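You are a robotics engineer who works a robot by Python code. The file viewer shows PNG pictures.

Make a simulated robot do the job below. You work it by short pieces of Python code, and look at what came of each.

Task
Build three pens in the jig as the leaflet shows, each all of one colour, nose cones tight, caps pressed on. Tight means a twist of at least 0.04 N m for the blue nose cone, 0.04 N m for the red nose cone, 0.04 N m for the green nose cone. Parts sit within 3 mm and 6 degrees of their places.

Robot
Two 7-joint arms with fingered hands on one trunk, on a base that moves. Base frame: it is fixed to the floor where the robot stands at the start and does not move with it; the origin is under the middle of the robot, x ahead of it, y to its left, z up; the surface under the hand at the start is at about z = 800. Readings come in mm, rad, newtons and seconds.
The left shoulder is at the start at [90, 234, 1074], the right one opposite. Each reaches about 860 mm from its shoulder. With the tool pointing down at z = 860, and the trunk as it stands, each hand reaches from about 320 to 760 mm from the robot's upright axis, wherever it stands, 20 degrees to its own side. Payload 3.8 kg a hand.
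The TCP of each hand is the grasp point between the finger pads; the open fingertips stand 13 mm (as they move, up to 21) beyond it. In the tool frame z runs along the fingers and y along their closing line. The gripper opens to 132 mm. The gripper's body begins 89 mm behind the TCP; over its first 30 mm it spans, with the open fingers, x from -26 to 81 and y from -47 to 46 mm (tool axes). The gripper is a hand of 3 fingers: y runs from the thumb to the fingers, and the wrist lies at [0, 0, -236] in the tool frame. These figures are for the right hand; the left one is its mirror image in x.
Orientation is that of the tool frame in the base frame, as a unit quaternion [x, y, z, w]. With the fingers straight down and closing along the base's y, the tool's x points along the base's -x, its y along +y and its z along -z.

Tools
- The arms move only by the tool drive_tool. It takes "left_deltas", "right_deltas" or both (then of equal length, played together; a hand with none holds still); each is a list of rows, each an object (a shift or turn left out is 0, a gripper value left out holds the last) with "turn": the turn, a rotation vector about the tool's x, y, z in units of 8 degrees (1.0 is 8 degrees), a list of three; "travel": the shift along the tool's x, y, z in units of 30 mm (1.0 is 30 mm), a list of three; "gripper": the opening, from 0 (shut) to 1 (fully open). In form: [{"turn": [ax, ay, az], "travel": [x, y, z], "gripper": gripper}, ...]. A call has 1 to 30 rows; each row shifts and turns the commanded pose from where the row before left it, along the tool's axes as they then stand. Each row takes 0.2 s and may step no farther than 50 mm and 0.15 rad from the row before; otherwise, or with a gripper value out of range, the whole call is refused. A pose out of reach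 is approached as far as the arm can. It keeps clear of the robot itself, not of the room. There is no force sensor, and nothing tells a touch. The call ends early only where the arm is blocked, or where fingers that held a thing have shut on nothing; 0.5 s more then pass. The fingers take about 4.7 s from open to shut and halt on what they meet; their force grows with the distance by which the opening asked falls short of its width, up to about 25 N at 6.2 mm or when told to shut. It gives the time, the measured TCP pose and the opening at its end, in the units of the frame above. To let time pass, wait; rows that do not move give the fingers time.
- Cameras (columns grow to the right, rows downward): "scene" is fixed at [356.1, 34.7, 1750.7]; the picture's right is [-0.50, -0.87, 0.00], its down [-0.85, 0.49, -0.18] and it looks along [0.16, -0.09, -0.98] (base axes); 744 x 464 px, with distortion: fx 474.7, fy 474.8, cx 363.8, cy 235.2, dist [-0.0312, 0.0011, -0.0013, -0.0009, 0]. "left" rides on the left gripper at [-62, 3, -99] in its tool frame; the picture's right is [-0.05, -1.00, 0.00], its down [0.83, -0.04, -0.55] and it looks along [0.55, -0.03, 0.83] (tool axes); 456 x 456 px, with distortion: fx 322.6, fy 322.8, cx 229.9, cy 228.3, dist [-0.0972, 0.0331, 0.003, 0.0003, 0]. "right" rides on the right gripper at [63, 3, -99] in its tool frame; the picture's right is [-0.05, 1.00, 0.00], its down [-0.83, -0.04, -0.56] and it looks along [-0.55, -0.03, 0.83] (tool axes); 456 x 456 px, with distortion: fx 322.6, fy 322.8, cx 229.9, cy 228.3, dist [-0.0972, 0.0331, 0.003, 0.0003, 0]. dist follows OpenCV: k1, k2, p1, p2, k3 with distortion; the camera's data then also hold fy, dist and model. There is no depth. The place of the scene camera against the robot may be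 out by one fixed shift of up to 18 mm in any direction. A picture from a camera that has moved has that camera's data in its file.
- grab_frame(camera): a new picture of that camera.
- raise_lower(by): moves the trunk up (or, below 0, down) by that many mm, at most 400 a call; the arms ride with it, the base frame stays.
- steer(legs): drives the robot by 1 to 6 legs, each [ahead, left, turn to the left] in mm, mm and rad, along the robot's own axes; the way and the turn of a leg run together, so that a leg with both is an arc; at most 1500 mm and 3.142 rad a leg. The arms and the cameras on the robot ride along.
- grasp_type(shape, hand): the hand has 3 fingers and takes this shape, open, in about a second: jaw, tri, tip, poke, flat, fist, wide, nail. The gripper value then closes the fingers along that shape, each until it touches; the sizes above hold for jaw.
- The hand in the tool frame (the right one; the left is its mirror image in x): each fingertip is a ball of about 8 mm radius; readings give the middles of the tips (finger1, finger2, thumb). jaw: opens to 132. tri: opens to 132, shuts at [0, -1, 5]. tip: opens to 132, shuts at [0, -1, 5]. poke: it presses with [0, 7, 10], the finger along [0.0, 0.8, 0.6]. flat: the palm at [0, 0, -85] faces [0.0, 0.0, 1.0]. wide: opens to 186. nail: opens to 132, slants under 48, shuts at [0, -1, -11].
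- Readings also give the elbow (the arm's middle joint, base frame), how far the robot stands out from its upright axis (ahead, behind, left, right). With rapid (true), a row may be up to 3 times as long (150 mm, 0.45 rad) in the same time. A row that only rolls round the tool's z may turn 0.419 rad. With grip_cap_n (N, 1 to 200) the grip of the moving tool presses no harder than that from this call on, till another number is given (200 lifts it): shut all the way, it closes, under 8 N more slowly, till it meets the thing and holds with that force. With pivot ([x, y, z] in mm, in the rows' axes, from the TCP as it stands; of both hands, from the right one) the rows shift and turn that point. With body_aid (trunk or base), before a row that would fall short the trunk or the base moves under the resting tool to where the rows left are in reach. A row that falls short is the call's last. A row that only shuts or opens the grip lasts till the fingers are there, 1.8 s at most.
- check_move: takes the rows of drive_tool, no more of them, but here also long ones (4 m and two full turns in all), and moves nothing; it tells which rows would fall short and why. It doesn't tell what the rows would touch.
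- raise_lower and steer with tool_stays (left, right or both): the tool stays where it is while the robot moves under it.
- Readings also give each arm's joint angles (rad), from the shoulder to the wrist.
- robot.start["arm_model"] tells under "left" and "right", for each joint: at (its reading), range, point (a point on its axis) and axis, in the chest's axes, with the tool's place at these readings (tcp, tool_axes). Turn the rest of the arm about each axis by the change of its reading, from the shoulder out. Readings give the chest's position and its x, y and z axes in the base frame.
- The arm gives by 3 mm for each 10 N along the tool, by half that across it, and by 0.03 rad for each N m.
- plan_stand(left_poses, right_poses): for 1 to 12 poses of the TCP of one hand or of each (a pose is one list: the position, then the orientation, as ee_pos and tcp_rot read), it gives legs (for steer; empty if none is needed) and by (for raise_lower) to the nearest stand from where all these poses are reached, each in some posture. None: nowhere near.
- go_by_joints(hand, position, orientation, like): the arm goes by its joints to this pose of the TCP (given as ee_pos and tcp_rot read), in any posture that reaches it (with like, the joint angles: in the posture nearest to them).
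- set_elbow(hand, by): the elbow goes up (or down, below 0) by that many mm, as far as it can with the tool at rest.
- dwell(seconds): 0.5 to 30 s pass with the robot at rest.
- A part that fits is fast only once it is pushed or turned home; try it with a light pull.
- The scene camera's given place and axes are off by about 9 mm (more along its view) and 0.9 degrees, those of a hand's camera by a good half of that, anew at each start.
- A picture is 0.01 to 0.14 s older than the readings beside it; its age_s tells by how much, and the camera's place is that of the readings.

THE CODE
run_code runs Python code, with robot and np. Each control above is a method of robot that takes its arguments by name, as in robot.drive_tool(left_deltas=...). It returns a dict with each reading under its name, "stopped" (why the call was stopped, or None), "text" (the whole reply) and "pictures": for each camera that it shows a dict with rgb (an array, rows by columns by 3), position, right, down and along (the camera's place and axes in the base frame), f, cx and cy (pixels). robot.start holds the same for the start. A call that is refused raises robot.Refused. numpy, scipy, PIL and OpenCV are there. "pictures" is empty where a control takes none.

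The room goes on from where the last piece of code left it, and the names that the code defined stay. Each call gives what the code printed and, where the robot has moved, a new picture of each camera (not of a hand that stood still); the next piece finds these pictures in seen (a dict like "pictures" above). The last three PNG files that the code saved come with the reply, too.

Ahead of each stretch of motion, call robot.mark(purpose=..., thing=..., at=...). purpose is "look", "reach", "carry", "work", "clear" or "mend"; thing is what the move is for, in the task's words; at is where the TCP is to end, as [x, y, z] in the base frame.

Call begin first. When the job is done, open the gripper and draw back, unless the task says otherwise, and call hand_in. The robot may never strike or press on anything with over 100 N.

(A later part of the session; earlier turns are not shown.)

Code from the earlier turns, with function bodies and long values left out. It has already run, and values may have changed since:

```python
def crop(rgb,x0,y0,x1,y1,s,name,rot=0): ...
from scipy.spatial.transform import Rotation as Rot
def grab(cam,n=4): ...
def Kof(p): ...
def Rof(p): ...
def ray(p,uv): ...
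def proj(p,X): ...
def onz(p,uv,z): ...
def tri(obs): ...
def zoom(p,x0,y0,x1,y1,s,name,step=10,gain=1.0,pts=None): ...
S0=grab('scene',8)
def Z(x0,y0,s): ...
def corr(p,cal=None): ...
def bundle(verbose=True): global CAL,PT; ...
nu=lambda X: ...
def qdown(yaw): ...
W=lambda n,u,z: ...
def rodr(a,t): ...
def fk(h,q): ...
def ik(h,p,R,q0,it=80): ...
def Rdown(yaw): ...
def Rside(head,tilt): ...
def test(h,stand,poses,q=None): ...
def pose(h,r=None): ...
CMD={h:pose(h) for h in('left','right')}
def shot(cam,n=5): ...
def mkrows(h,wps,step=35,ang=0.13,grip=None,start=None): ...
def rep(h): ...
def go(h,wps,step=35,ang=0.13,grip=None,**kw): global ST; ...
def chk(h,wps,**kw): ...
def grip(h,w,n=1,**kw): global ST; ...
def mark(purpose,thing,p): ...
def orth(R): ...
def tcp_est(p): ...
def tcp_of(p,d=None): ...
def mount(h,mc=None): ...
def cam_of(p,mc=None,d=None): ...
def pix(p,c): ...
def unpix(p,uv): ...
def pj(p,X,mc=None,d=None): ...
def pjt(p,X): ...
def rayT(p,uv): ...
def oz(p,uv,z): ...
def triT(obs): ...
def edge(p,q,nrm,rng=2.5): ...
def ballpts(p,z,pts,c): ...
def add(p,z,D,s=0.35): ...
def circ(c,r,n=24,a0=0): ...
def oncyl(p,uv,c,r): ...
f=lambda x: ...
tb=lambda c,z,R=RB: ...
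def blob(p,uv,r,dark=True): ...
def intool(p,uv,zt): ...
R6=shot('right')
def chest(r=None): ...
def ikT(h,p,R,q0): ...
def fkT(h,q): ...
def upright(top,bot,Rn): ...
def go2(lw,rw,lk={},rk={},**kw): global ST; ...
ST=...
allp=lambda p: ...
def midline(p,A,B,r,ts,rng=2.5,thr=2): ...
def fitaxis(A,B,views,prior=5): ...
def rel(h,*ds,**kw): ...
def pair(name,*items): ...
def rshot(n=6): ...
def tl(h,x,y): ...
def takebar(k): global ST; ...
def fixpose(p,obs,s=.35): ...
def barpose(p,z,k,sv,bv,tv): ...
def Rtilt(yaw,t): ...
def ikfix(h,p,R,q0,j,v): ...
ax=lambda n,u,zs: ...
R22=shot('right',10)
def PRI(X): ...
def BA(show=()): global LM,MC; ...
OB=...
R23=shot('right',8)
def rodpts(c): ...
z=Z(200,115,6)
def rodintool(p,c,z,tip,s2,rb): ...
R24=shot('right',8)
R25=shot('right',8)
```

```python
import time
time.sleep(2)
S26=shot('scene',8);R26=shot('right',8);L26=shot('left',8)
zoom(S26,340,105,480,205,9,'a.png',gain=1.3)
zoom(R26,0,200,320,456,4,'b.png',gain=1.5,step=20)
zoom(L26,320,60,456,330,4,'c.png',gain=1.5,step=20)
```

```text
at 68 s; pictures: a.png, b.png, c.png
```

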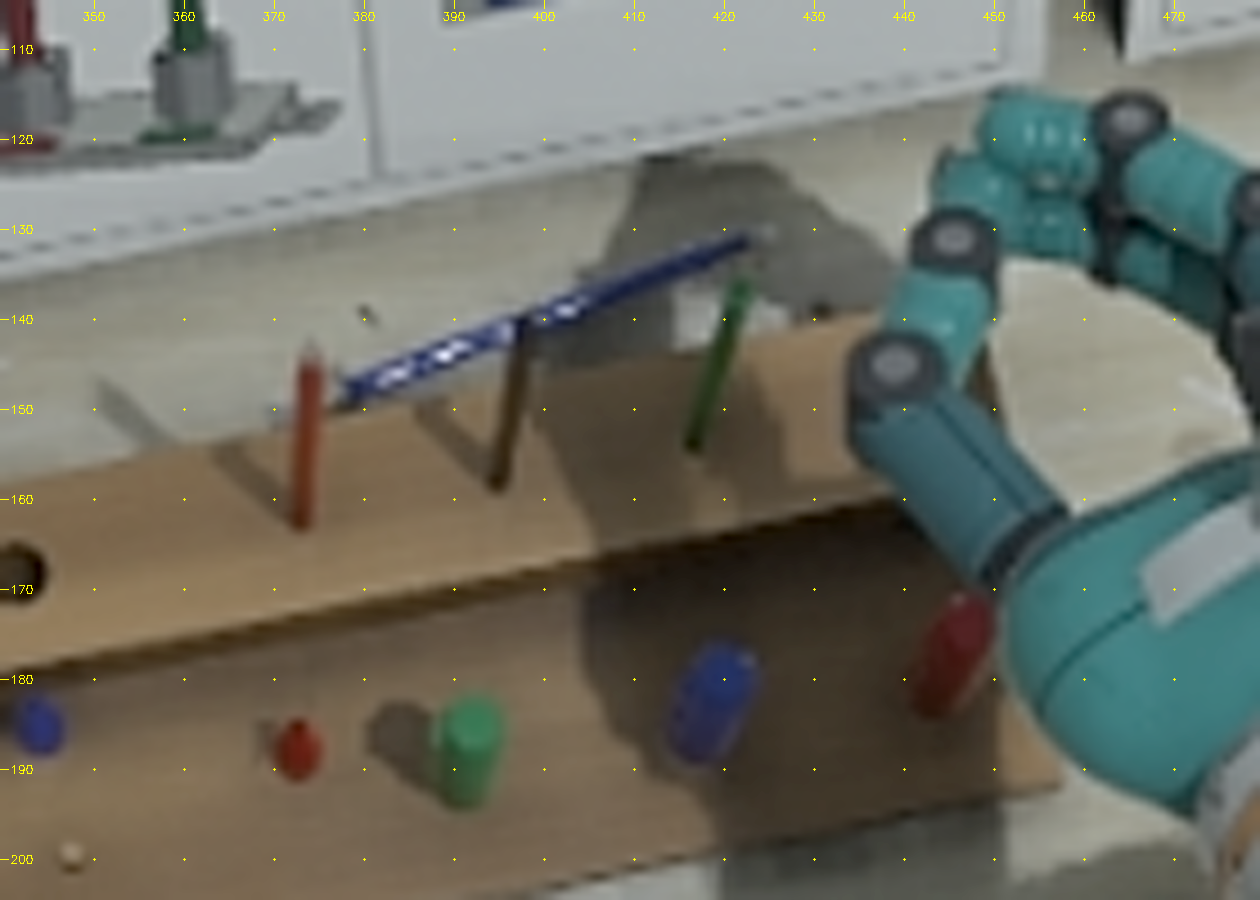

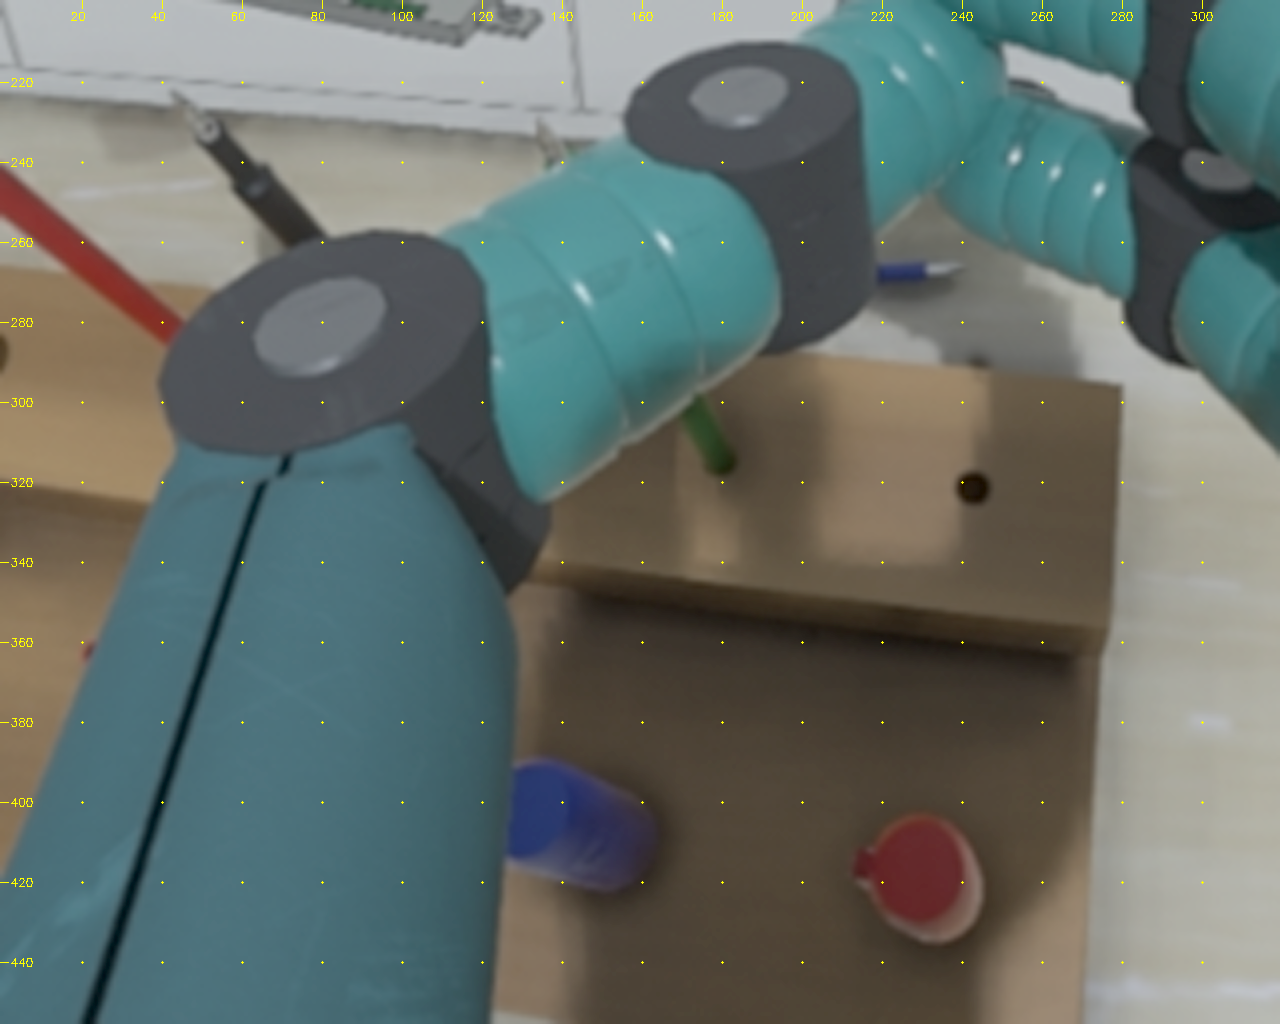

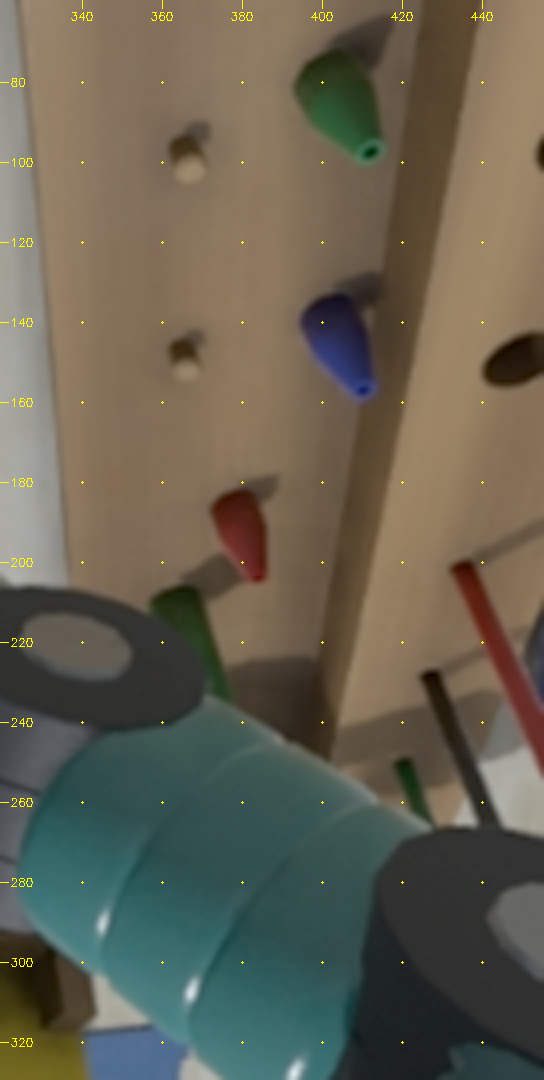

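```python
zs=Z(340,105,9);zr=Z(0,200,4)
fixpose(R26,[('rbB',zr(973,488)),('rbG',zr(721,460)),('capR',zr(917,869)),('refK',zr(173,92)),('refG',zr(539,121)),('s2K',zr(254,183))],.5)
print(triT([(S26,zs(780,230)),(R26,zr(964,268))]))
for zz in(800,803):
    print('tip',oz(R26,zr(964,268),zz).round(1),oz(R26,zr(925,271),zz).round(1),oz(S26,zs(750,240),zz).round(1),'end',oz(S26,zs(340,398),zz).round(1),oz(S26,zs(450,353),zz).round(1))
print('leaflet',[oz(R26,zr(*q),800).round(1) for q in[(20,94),(300,118),(590,140)]],[oz(S26,zs(*q),800).round(1) for q in[(10,277),(1040,90)]])
print('rack back',[oz(R26,zr(*q),831).round(1) for q in[(1122,385),(770,352),(20,268)]])
print('leaflet pts',triT([(R22,Z(130,80,7)(1005,197)),(R26,np.array([274.6,170.5])),(S0,np.array([438.0,93.5]))]),triT([(R22,Z(130,80,7)(644,184)),(R26,Z(190,115,6)(226,320)),(R6,Z(330,230,6)(223,758))]))
for w in range(0,5): pass
print(ST['text'])
```

```text
pose fix [-0.01 -1.16  0.19] res px 0.65
(array([698.0091915 , -61.42953764, 804.50273212]), [array([-0. ,  0.1]), array([ 0.1, -0.2])])
tip [700.1 -61.  800. ] [698.6 -52.6 800. ] [699.  -55.1 800. ] end [680.4  47.4 800. ] [686.  20. 800.]
tip [698.6 -61.2 803. ] [697. -53. 803.] [697.8 -54.4 803. ] end [679.3  47.7 803. ] [684.9  20.4 803. ]
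leaflet [array([725.5, 189.8, 800. ]), array([724.9, 107.3, 800. ]), array([725.2,  31.1, 800. ])] [array([725.4, 116.7, 800. ]), array([ 721.7, -131. ,  800. ])]
rack back [array([663.4, -94.4, 831. ]), array([663.2, -29.6, 831. ]), array([664. , 131.6, 831. ])]
leaflet pts (array([740.89319841, -84.69837649, 875.21215548]), [array([ 1.5, -3.2]), array([0.8, 2.8]), array([-0.8,  0.1])]) (array([753.54014668, -45.99141252, 864.74408683]), [array([-0.2, -0.8]), array([-0.2,  0.5]), array([-0.2, -0.1])])
clock: 67.0
left_ee_pos: [559.5, 80.9, 962.7]
left_tcp_rot: [-0.425, 0.888, -0.075, -0.157]
left_gripper_width: 21.0
left_shape: jaw
left_fingertips: [[-11.5, 18.5, 5.4], [11.4, 17.8, 4.5], [0.0, -19.3, 4.1]]
left_joint angles: [2.059, 1.529, -1.393, 1.555, -0.979, 1.595, 0.166]
left_elbow: [392.0, 341.2, 1154.6]
right_ee_pos: [582.7, -270.4, 954.8]
right_tcp_rot: [0.826, -0.076, 0.555, 0.052]
right_gripper_width: 0.0
right_shape: jaw
right_fingertips: [[12.3, 6.2, 3.9], [-12.6, 4.6, 4.3], [0.3, -3.4, 1.6]]
right_joint angles: [2.086, 0.895, -1.573, 2.011, -2.742, 1.326, 0.183]
right_elbow: [239.7, -489.7, 1117.7]
right joints allow a turn about the tool's z of: [3.142, -4.014]
trunk travel left (down, up): [-366.0, 116.0]
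robot x, y, heading: [-17.4, -38.8, -0.328]
stands out: [666.0, 280.0, 566.0, 408.0]
chest position: [20.9, -55.3, 1067.8]
chest axes: [[0.8393, -0.2863, -0.4621], [0.3228, 0.9465, 0.0], [0.4374, -0.1492, 0.8868]]
at 68 s; pictures: none, as the robot has not moved
```

```python
PL=np.array([12,15.5,1.2]);PL/=np.linalg.norm(PL);PP=np.array([6,-.2,4.4])
zax=np.array([0,0,1.])-PL*PL[2]
RP=upright(np.zeros(3),zax,Rside(-50,90))
g=np.array([*LM['refG'][:2],912.5])-RP@PP
mark('reach','green refill',g)
wp=[((610,-58,975),Rside(0,35)),((g[0]-85,g[1],968),RP)]
chk('right',wp)
go('right',wp,grip=15)
ST=robot.steer(legs=[[85,0,0]],tool_stays='left');print(ST['text'])
CMD['right']=(CMD['right'][0]+[85,0,0],CMD['right'][1]);rep('right');rep('left')
R27=shot('right',8);L27=shot('left',8)
zoom(R27,100,60,400,330,4,'a.png',gain=1.5,step=20,pts=pj(R27,np.vstack([rodpts(c) for c in 'GKRB'])))
```

```text
13 every row is in reach
right fingertips at the last pose, as now bent (base frame): [[516.0, -210.0, 964.0], [507.0, -188.0, 964.0], [521.0, -195.0, 965.0]]
right t 70.8 pos [552.7 -20.8 968.1] err [-0.2 -0.9  0.1] rot err deg [-0.23 -0.19  0.22] w 15.5 q [2.234, 0.504, -1.246, 1.103, -1.443, 1.808, 0.405] tips [[12.0, 14.7, 4.8], [-12.0, 15.6, 5.1], [0.4, -17.0, 4.5]] stopped None
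clock: 73.2
left_ee_pos: [558.5, 82.9, 964.1]
left_tcp_rot: [-0.425, 0.888, -0.074, -0.156]
left_gripper_width: 21.0
left_shape: jaw
left_fingertips: [[-11.5, 18.5, 5.4], [11.4, 17.8, 4.5], [0.0, -19.3, 4.1]]
left_joint angles: [2.028, 1.766, -1.349, 1.911, -0.937, 1.531, 0.271]
left_elbow: [413.5, 370.5, 1159.0]
right_ee_pos: [594.8, -223.6, 969.2]
right_tcp_rot: [0.826, -0.563, 0.004, 0.032]
right_gripper_width: 15.5
right_shape: jaw
right_fingertips: [[12.0, 14.7, 4.8], [-12.0, 15.6, 5.1], [0.4, -17.0, 4.5]]
right_joint angles: [2.234, 0.503, -1.246, 1.101, -1.443, 1.808, 0.403]
right_elbow: [377.2, -393.7, 1148.0]
trunk travel left (down, up): [-368.0, 114.0]
robot x, y, heading: [58.2, -68.7, -0.328]
stands out: [621.0, 280.0, 602.0, 300.0]
chest position: [98.1, -81.0, 1066.9]
chest axes: [[0.8402, -0.2852, -0.4612], [0.3214, 0.9469, 0.0], [0.4368, -0.1482, 0.8873]]
right t 73.2 pos [635.1 -20.3 969.2] err [-2.8 -0.5  1.2] rot err deg [-0.23 -0.19  0.22] w 15.5 q [2.234, 0.503, -1.246, 1.101, -1.443, 1.808, 0.403] tips [[12.0, 14.7, 4.8], [-12.0, 15.6, 5.1], [0.4, -17.0, 4.5]] stopped None
left t 73.2 pos [502.1 258.2 964.1] err [-2.9  3.2 -0.9] rot err deg [ 0.12  0.03 -0.09] w 21.0 q [2.028, 1.766, -1.349, 1.911, -0.937, 1.531, 0.271] tips [[-11.5, 18.5, 5.4], [11.4, 17.8, 4.5], [0.0, -19.3, 4.1]] stopped None
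at 73 s; pictures: scene, right, a.png
```

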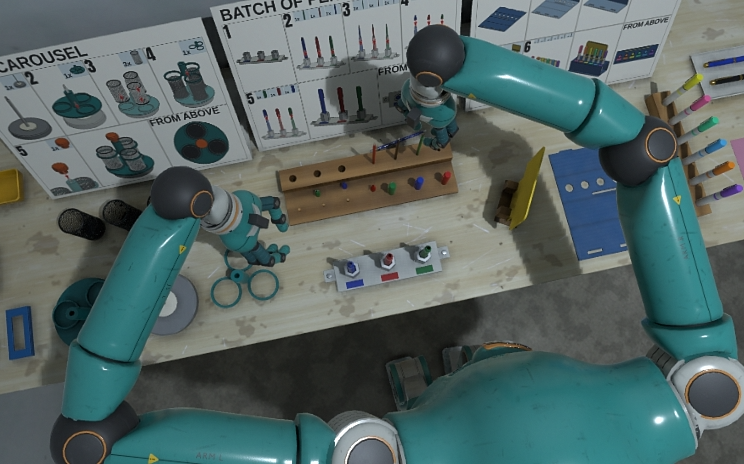

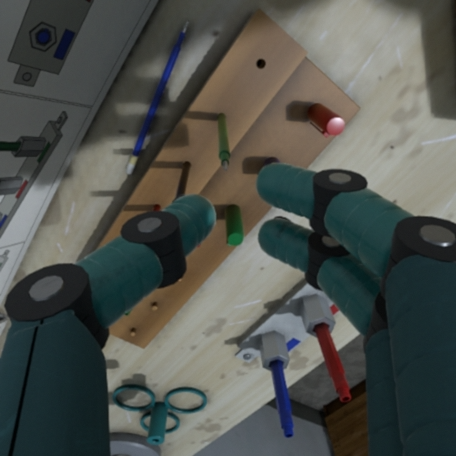

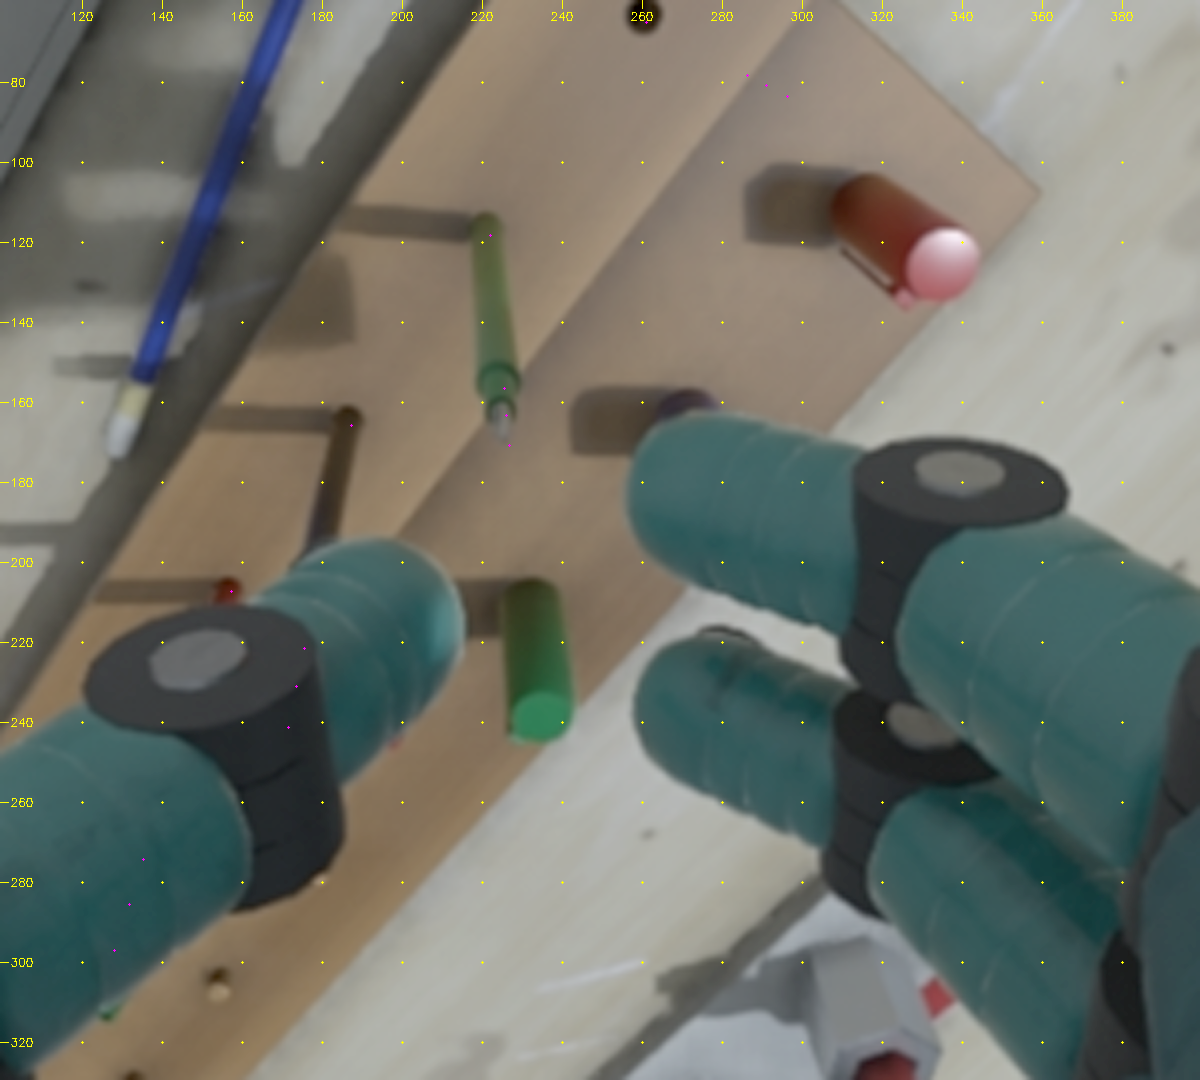

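```python
z=Z(100,60,4)
add(R27,z,{'rbB':(644,14),'rbG':(485,228),'rbK':(346,420),'s2G':(498,382),'refG':(503,440),'capR':(942,263),'capG':(540,716),'rk2':(1042,192),'peg2':(219,990)},.5)
add(R23,Z(200,115,6),{'refB':(181,142),'s2B':(199,419),'rbB':(240,1057)},.45)
add(R26,Z(0,200,4),{'rbB':(973,488),'rbG':(721,460),'capR':(917,869),'refK':(173,92),'refG':(539,121),'s2K':(254,183)},.5)
BA(('ref','rbG','s2G','cap'))
t,R=tcp_of(R27);print(t-CMD['right'][0],np.degrees(Rot.from_matrix(R@RP.T).as_rotvec()))
CMD['right']=(t,orth(R+RP))
g=np.array([*LM['refG'][:2],912.5])-RP@PP
go('right',[(g+[0,0,30],RP,{'n':3}),(g,RP,{'n':3})])
R28=shot('right',8)
zoom(R28,170,110,320,270,6,'a.png',gain=1.5,pts=pj(R28,np.vstack([rodpts(c) for c in 'GKB'])))
```

```text
rms 0.58 max 4.0 rad 8.09
scene [ 8.0631  2.4701 -7.6065  0.0017  0.0027  0.0093]
left [ 6.4598 -0.7623  9.8982 -0.0055 -0.0054  0.0023]
right [-0.3848 -2.3694  0.5349  0.0028 -0.0073  0.0012]
pose d [[-0.0, -0.0, 0.0], [0.1, -0.5, 0.1], [-0.4, 0.4, 0.1], [-0.3, 0.4, -0.1], [-0.8, -0.6, -0.1], [0.1, 1.1, 0.2], [0.6, -0.2, 0.0], [-0.5, 0.0, 0.2], [-0.3, 0.1, 0.3], [-0.1, -0.2, 0.1], [1.0, 0.3, -1.1], [0.1, 0.3, -0.4], [-0.6, 0.8, 0.6], [1.4, -0.4, 0.8], [-0.0, 0.3, 0.1], [0.6, -0.1, -0.1], [0.2, -0.6, -0.2], [-0.5, 0.2, 0.3], [-0.7, 0.7, -0.8], [0.5, -1.3, -0.9], [-0.1, -0.8, 0.6]]
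capB [581.2 -14.1 856.8]; capG [581.8  41.2 856.2]; capR [581.2 -69.  855.9]; rbG [642.2 -24.3 830.9]; refB [642.  -69.2 938.2]; refG [642.2 -24.2 938.2]; refK [642.3  20.8 938.2]; refR [642.6  65.7 938.2]; s2G [642.1 -24.2 918.5]
[-3.71135019 -0.03070828  0.48120174] [-0.19099697 -0.13314193  0.15790888]
right t 74.7 pos [640.7 -18.7 915.9] err [ 2.5  0.7 -0.8] rot err deg [-0.2  -0.08  0.31] w 15.5 q [2.154, 0.496, -1.278, 1.138, -1.489, 1.73, 0.415] tips [[12.0, 14.7, 4.8], [-12.0, 15.6, 5.1], [0.4, -17.0, 4.5]] stopped None
at 75 s; pictures: scene, right, a.png
```

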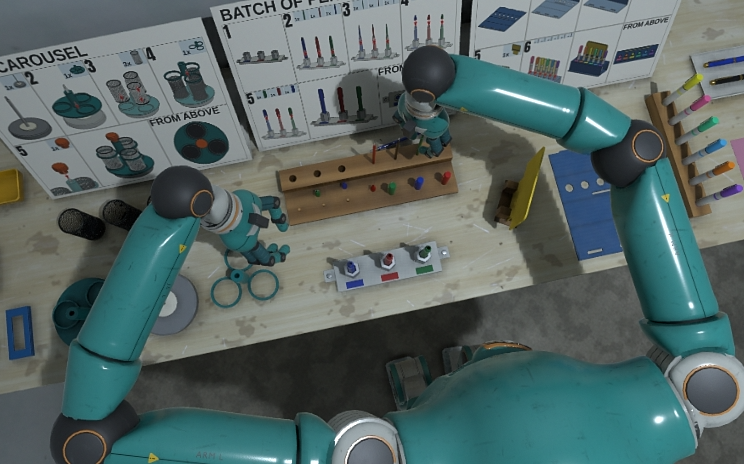

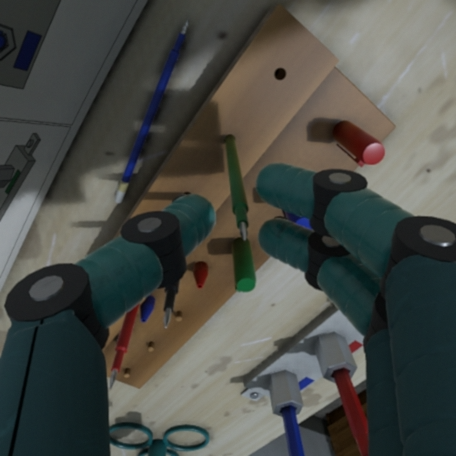

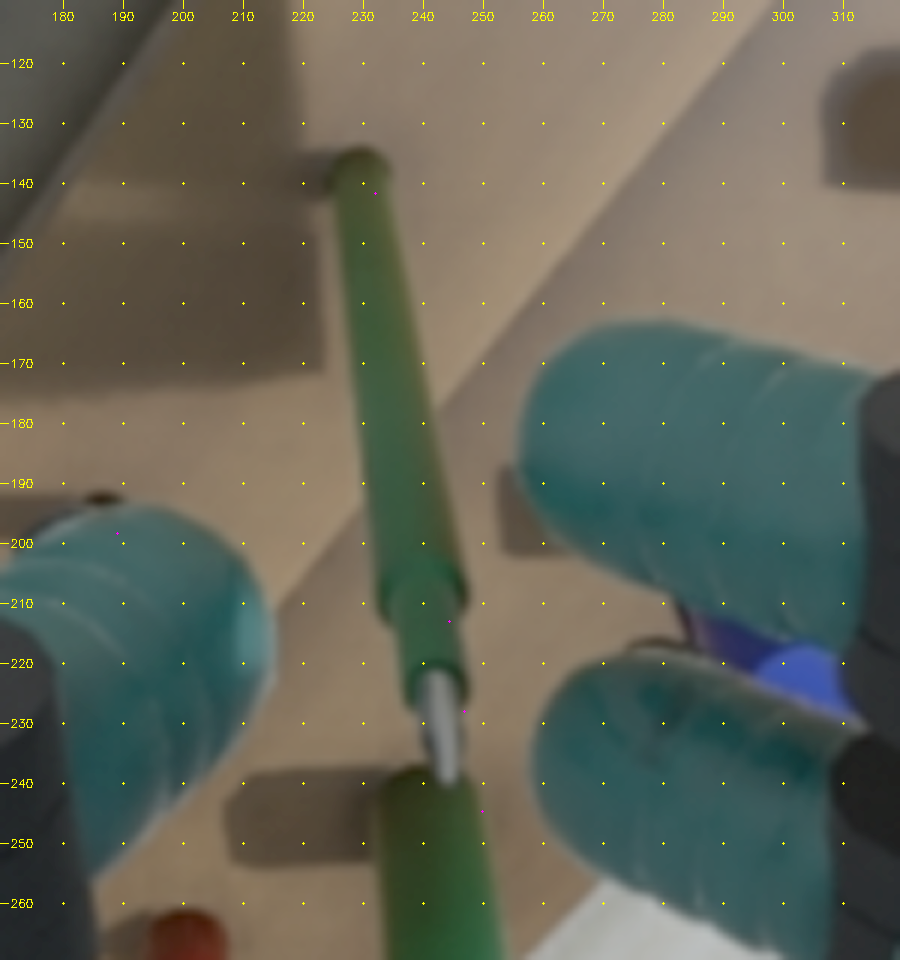

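```python
z=Z(170,110,6)
ob=[('refG',z(448,787)),('s2G',z(423,598)),('rbG',z(360,176)),('rbB',blob(R28,(280,74),7.5)),('capR',blob(R28,(373,153),11,False))]
def pinchoff(p,ob,c,zz=912.5):
    fixpose(p,ob,.5);t,R=tcp_of(p)
    X=R.T@(np.array([*LM['ref'+c][:2],(t+R@PP)[2]])-t);print('rod in tool',X.round(2),'pinch z',(t+R@PP)[2].round(1),'err',(t-CMD['right'][0]).round(1));return R@(X-PP)
d=pinchoff(R28,ob[:4],'G');print(d)
print(pjt(R28,[[12,14.9,4.9],[0,-16.8,4.2]]))
```

```text
pose fix [-2.06  0.14  0.29] res px 0.35
rod in tool [5.77 0.42 4.42] pinch z 912.0 err [ 0.6  0.2 -0.6]
[-0.62051445 -0.22223814 -0.        ]
[[278.83839118 182.73547154]
 [193.2116307  216.86873227]]
at 75 s; pictures: none, as the robot has not moved
```

```python
OB+=[(R28,k,uv,.5) for k,uv in ob[:4]]
p1=CMD['right'][0]+[-.6,0,0]
go('right',[(p1,None,{'n':1}),(p1,None,{'n':1})],grip=0,grip_cap_n=1.5)
R29=shot('right',1);R29b=shot('right',6)
pair('a.png',(R29,190,120,290,270,6),(R29b,190,120,290,270,6))
```

```text
right t 76.0 pos [639.3 -18.5 916.2] err [ 1.7  1.  -0.5] rot err deg [-0.31 -0.05  0.22] w 0.0 q [2.155, 0.497, -1.278, 1.141, -1.489, 1.731, 0.419] tips [[11.7, 8.8, 4.9], [-11.3, 6.2, 5.3], [0.5, -8.5, 4.0]] stopped None
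at 76 s; pictures: scene, right, a.png
```

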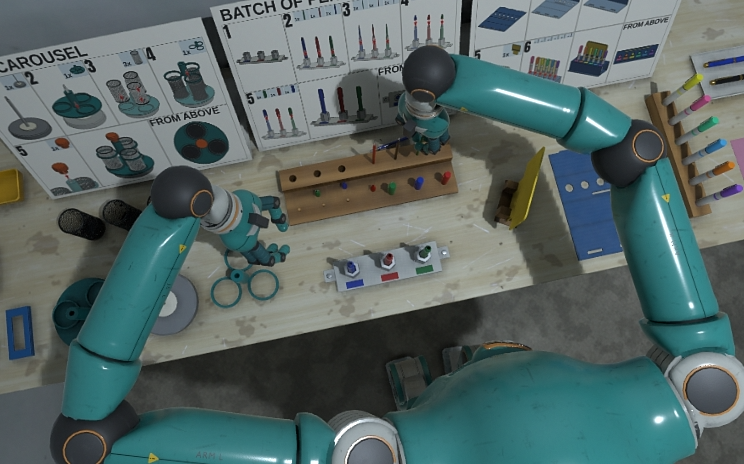

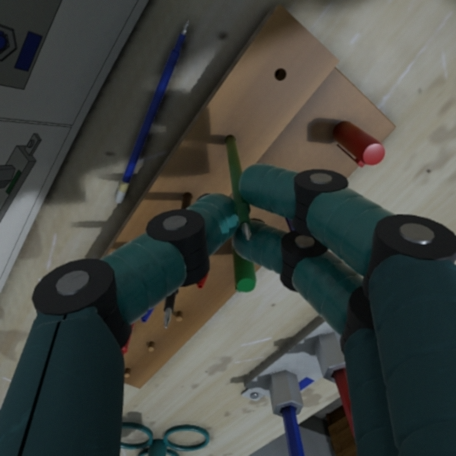

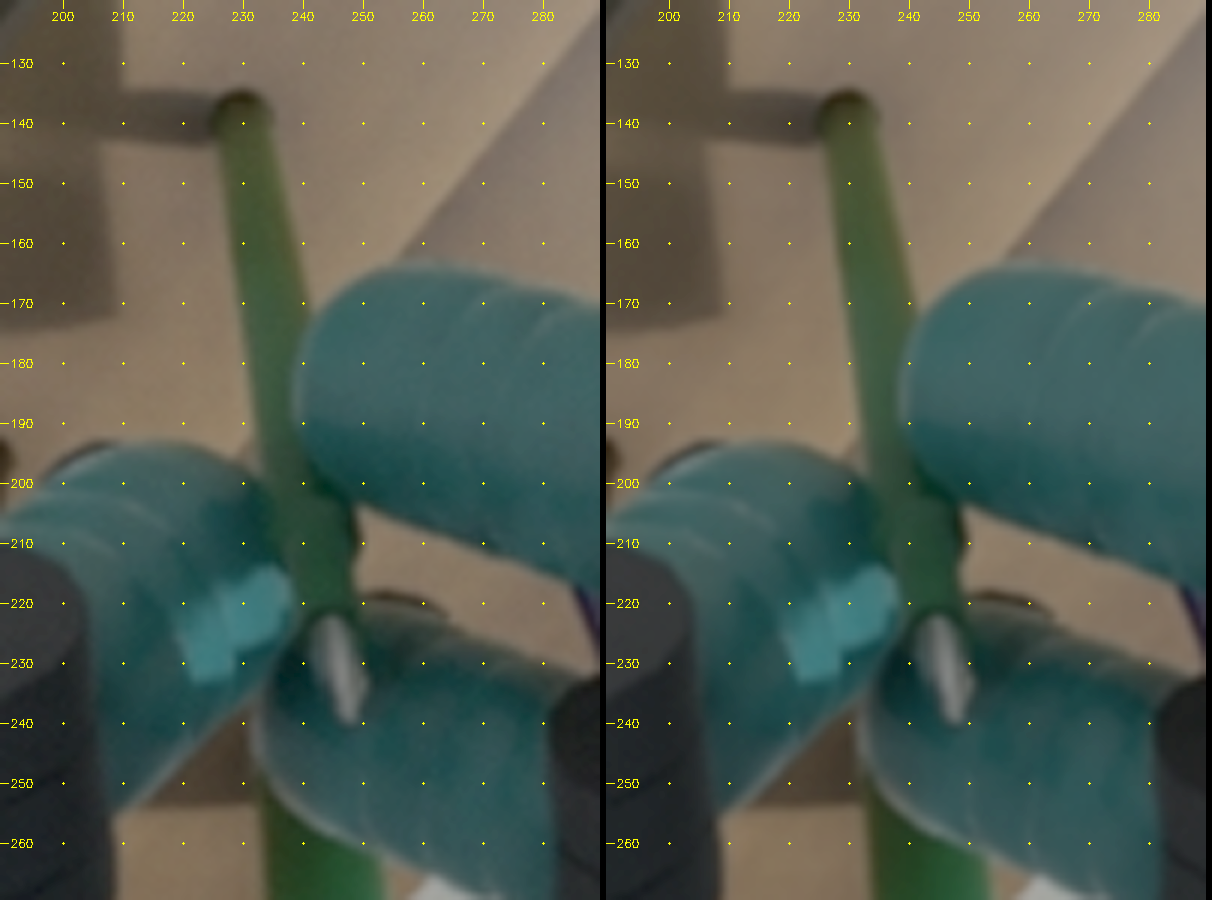

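```python
mark('carry','green refill',(436,16,940))
rel('right',(0,0,10,2))
R30=shot('right',4)
ST=robot.dwell(seconds=3);rep('right')
R31=shot('right',4)
pair('a.png',(R29b,210,110,280,260,6),(R30,210,110,280,260,6),(R31,210,110,280,260,6))
```

```text
right t 76.9 pos [640.2 -19.5 927.4] err [ 2.6 -0.1  0.7] rot err deg [-0.31 -0.05  0.22] w 0.0 q [2.169, 0.497, -1.271, 1.131, -1.48, 1.745, 0.412] tips [[11.6, 9.2, 5.8], [-11.6, 5.2, 5.2], [0.5, -8.5, 4.0]] stopped None
right t 79.9 pos [640.  -19.5 927.4] err [ 2.4 -0.   0.7] rot err deg [-0.31 -0.05  0.22] w 0.0 q [2.169, 0.497, -1.271, 1.131, -1.48, 1.747, 0.414] tips [[11.4, 9.5, 5.7], [-11.6, 5.2, 5.2], [0.5, -8.5, 4.0]] stopped None
at 80 s; pictures: scene, right, a.png
```

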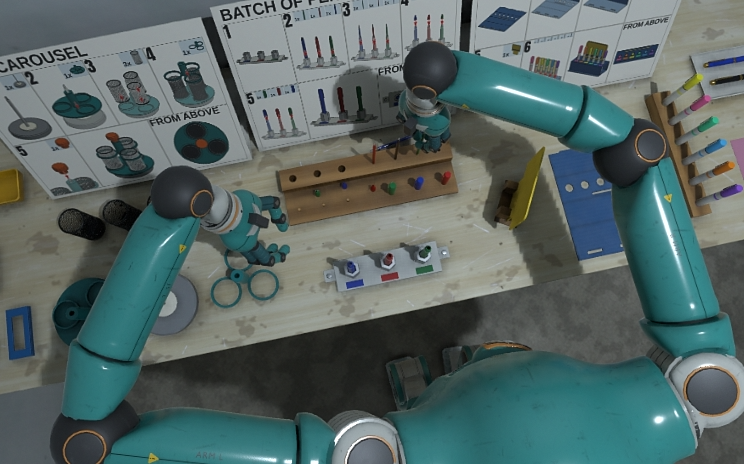

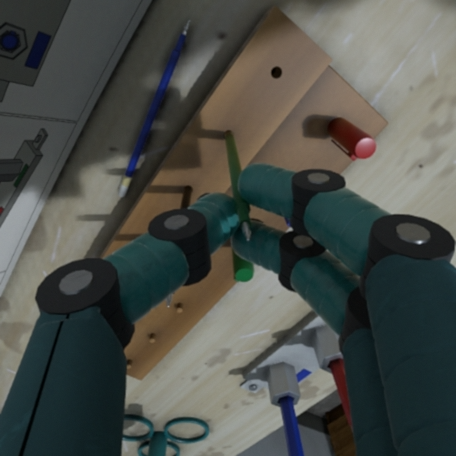

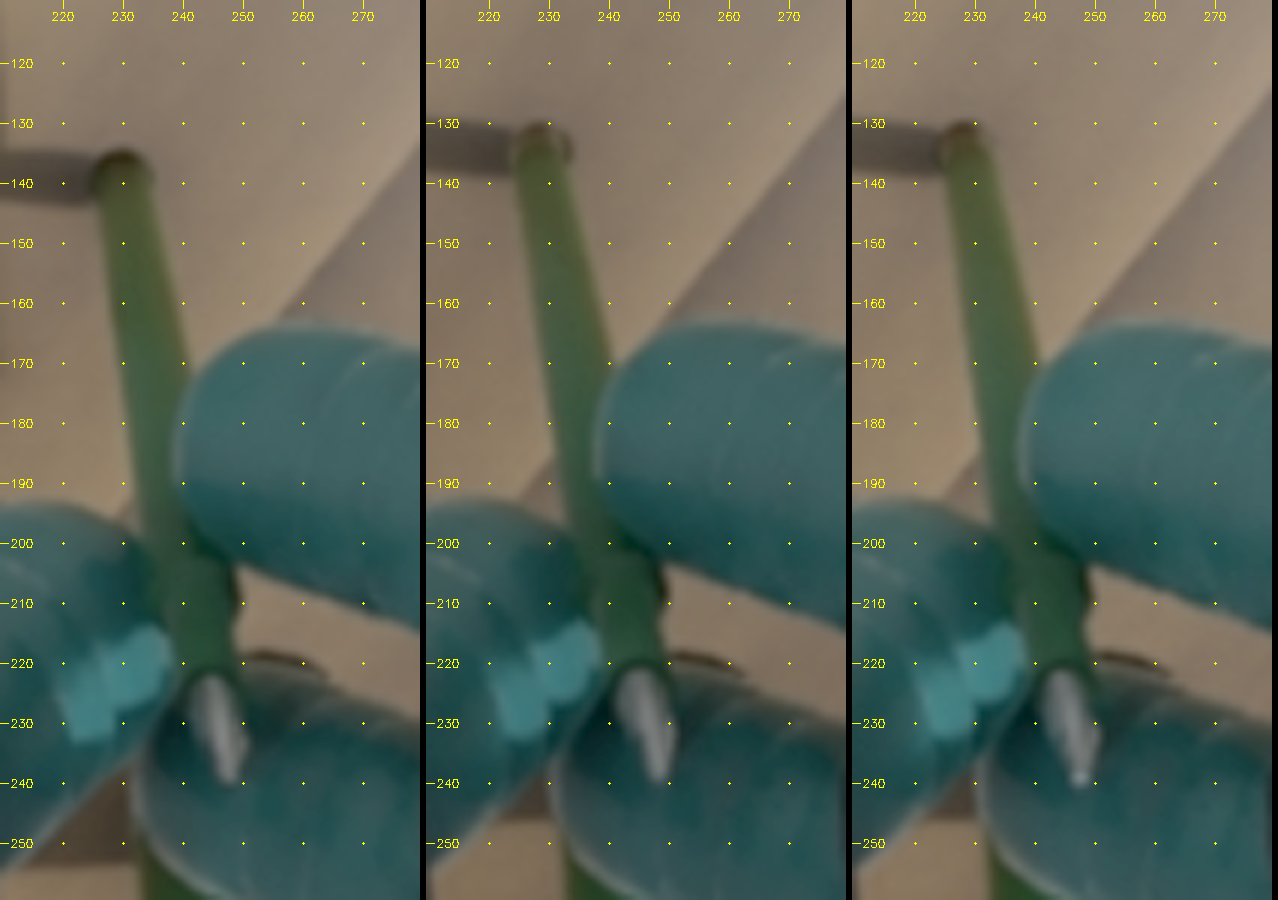

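```python
zoom(R28,100,10,210,215,6,'b.png',gain=1.5)
print(oz(R27,Z(100,60,4)(118,452),803.3),oz(R26,Z(0,200,4)(964,268),803.3))
Lr=np.linalg.norm(oz(R27,Z(100,60,4)(118,452),803.3)-oz(R26,Z(0,200,4)(964,268),803.3));print(Lr)
p0=CMD['right'][0].copy();hv=LM['topG']+[0,0,Lr-26.2+10]-RP@PP
wp=[(p0+[0,0,18],None,{'n':3}),(p0+[-2,0,50],None,{'n':3}),(p0+[-22,3,75],None,{'n':2}),(hv+[40,-6,2],None,{'step':22}),(hv+[10,-1,1],None,{'n':2}),(hv,None,{'n':2})]
chk('right',wp);go('right',wp)
R32=shot('right',6);L32=shot('left',6)
pair('a.png',(R32,195,90,280,260,6,{'gain':1.5,'pts':pj(R32,circ(LM['topG'],3))}),(L32,215,310,285,456,7))
```

```text
[675.34107818  65.44524195 803.3       ] [698.53001777 -60.89483163 803.3       ]
128.45053955865734
19 every row is in reach
right fingertips at the last pose, as now bent (base frame): [[415.0, -140.0, 1035.0], [410.0, -116.0, 1034.0], [426.0, -123.0, 1035.0]]
right t 83.9 pos [ 436.8   15.5 1037.3] err [ 1.9 -0.5 -2.4] rot err deg [-0.17  0.03  0.21] w 0.0 q [2.461, 0.588, -1.216, 1.696, -1.082, 1.749, 1.012] tips [[11.4, 9.5, 5.7], [-11.6, 5.2, 5.2], [0.5, -8.5, 4.0]] stopped None
at 84 s; pictures: scene, right, b.png, a.png
```

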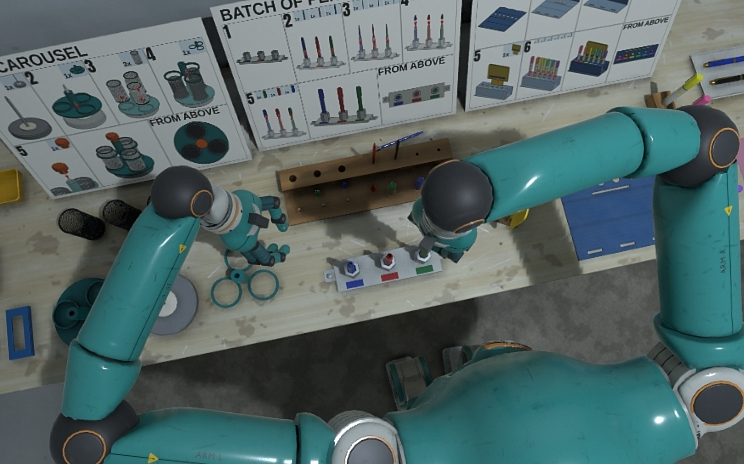

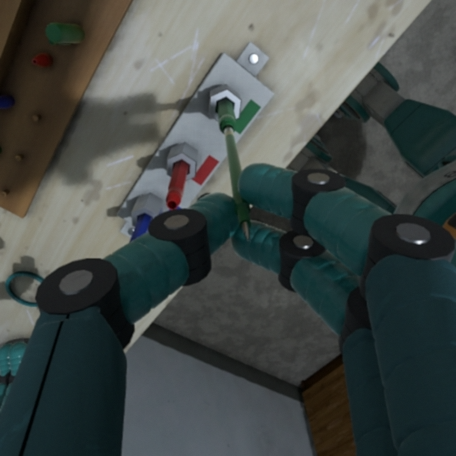

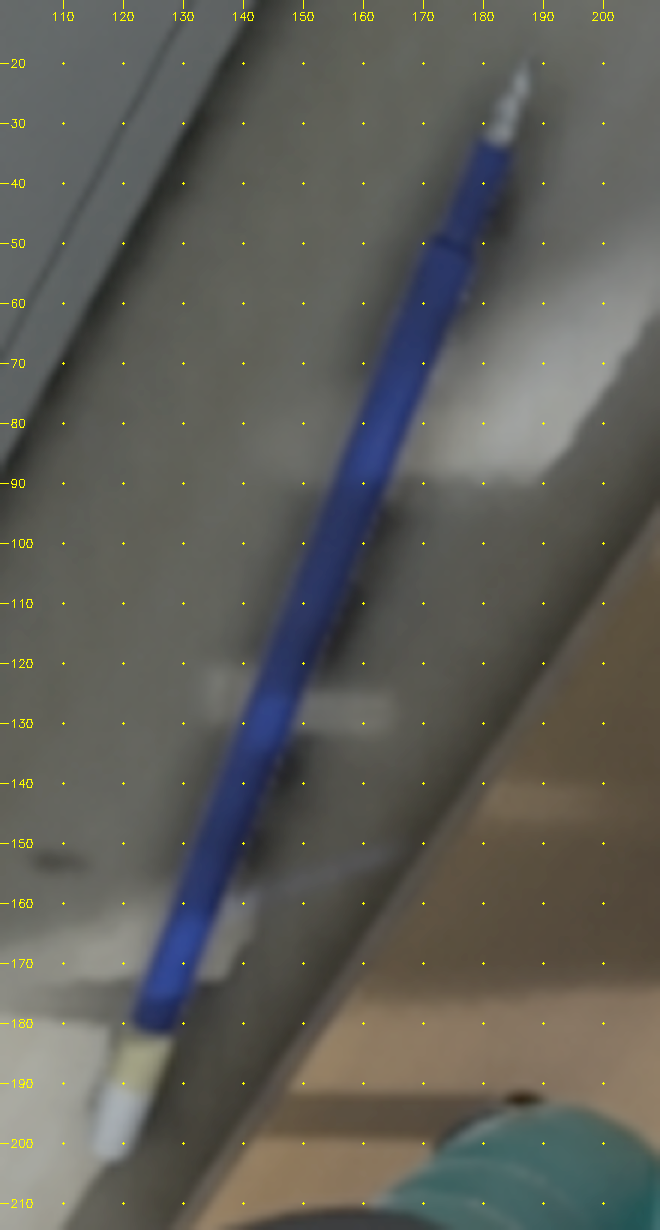

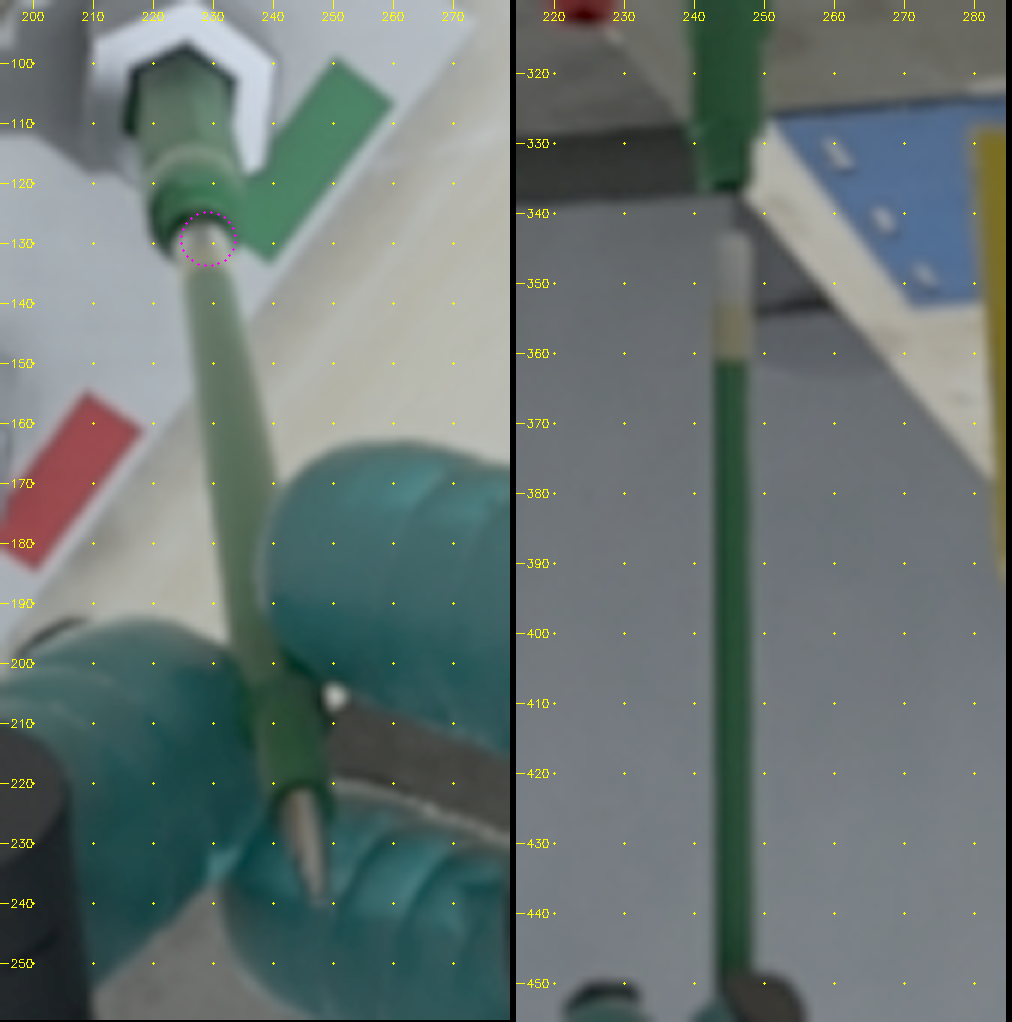

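```python
R32=shot('right',10);L32=shot('left',10)
pair('a.png',(R32,210,108,246,148,18,{'gain':1.3,'step':5}),(L32,228,325,264,365,18,{'gain':1.3,'step':5}))
zoom(L32,160,100,270,345,5,'b.png',gain=1.5,pts=allp(L32))
```

```text
at 84 s; pictures: a.png, b.png
```

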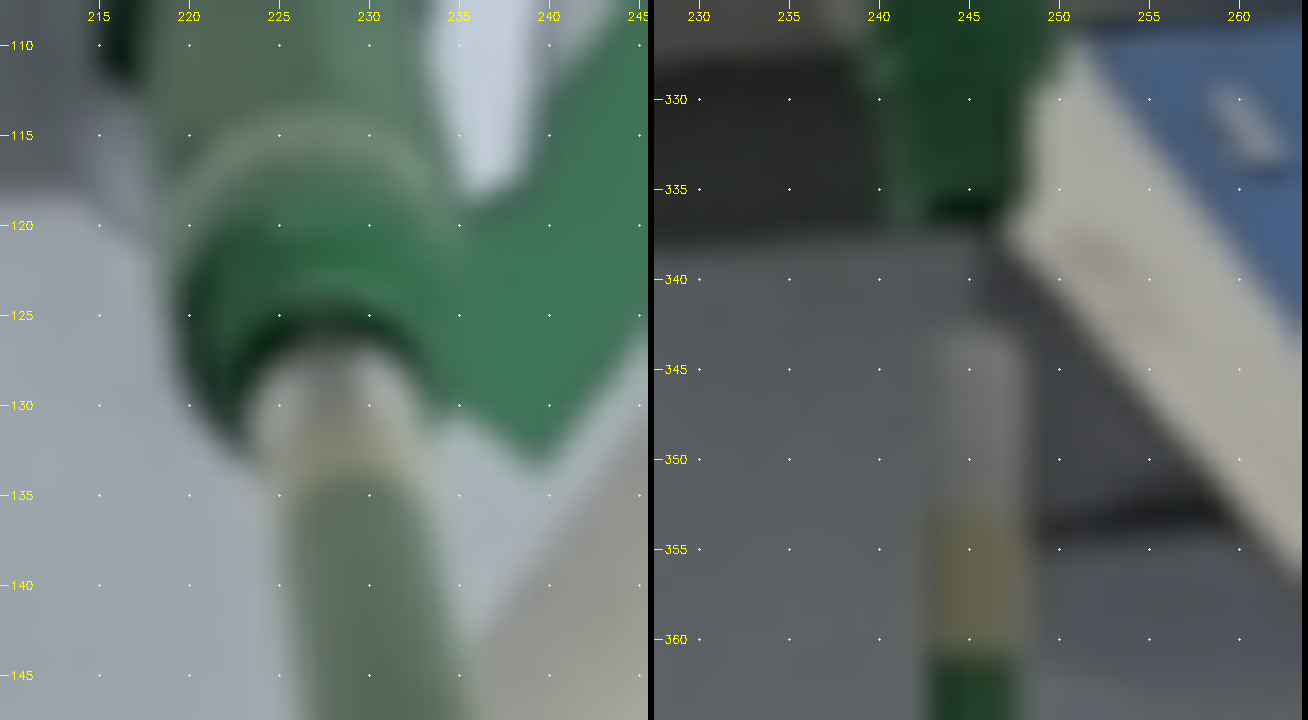

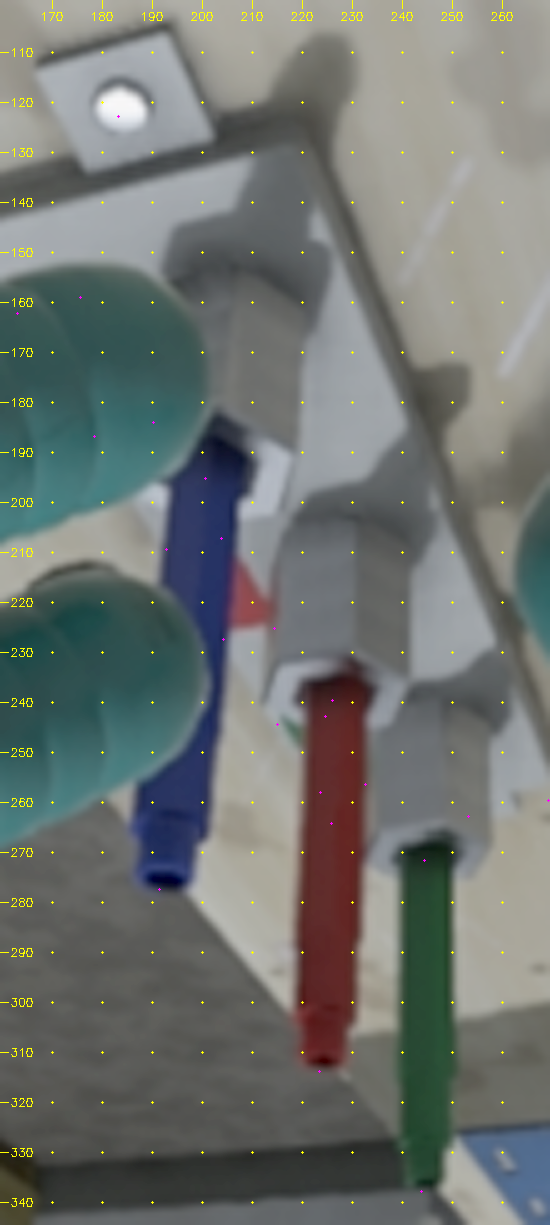

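```python
z=Z(160,100,5)
fixpose(L32,[('boltL',z(121,107)),('topB',z(164,879)),('topR',z(322,1061)),('topG',np.array([244.3,336.0])),('sockR',z(336,690)),('sockG',z(428,852))],.3)
LREF=L32
def lshot(n=6):
    p=shot('left',n);p['T0']=LREF['T0'];p['d']=LREF.get('d',np.zeros(6));return p
def relpos(k,views):
    # views: (picture, pixel of target, pixel of held point)
    X0=LM[k] if isinstance(k,str) else np.array(k,float)
    X,e=triT([(p,np.array(b,float)-np.array(a,float)+pj(p,X0)[0]) for p,a,b in views]);print('rel',(X-X0).round(2),e);return X-X0
d=relpos('topG',[(R32,(228.0,128.5),(227.9,129.9)),(L32,(244.3,336.0),(245.5,343.2))])
fixpose(R32,[('topG',np.array([228.0,128.5]))]);t,R=tcp_of(R32);print('tip',(t+R@intool(R32,(247.3,240),-21.6)-LM['topG']).round(1))
```

```text
pose fix [-0.61 -0.44  1.15] res px 0.4
rel [ 0.99 -0.57  7.47] [array([-0.1, -0.1]), array([-0.1,  0. ])]
pose fix [-0.78 -0.04  0.13] res px 0.11
tip [  0.5  -1.1 136.5]
at 84 s; pictures: none, as the robot has not moved
```

```python
rel('right',(-1.0,.55,-5.5,3))
R33=shot('right',10);L33=lshot(10)
pair('a.png',(R33,210,108,246,148,18,{'gain':1.3,'step':5}),(L33,228,325,264,365,18,{'gain':1.3,'step':5}))
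```

```text
right t 84.8 pos [ 436.5   16.9 1033.7] err [ 2.6  0.4 -0.5] rot err deg [-0.11  0.25  0.21] w 0.0 q [2.454, 0.585, -1.22, 1.705, -1.087, 1.74, 1.019] tips [[11.4, 9.5, 5.7], [-11.6, 5.2, 5.2], [0.5, -8.5, 4.0]] stopped None
at 85 s; pictures: scene, right, a.png
```

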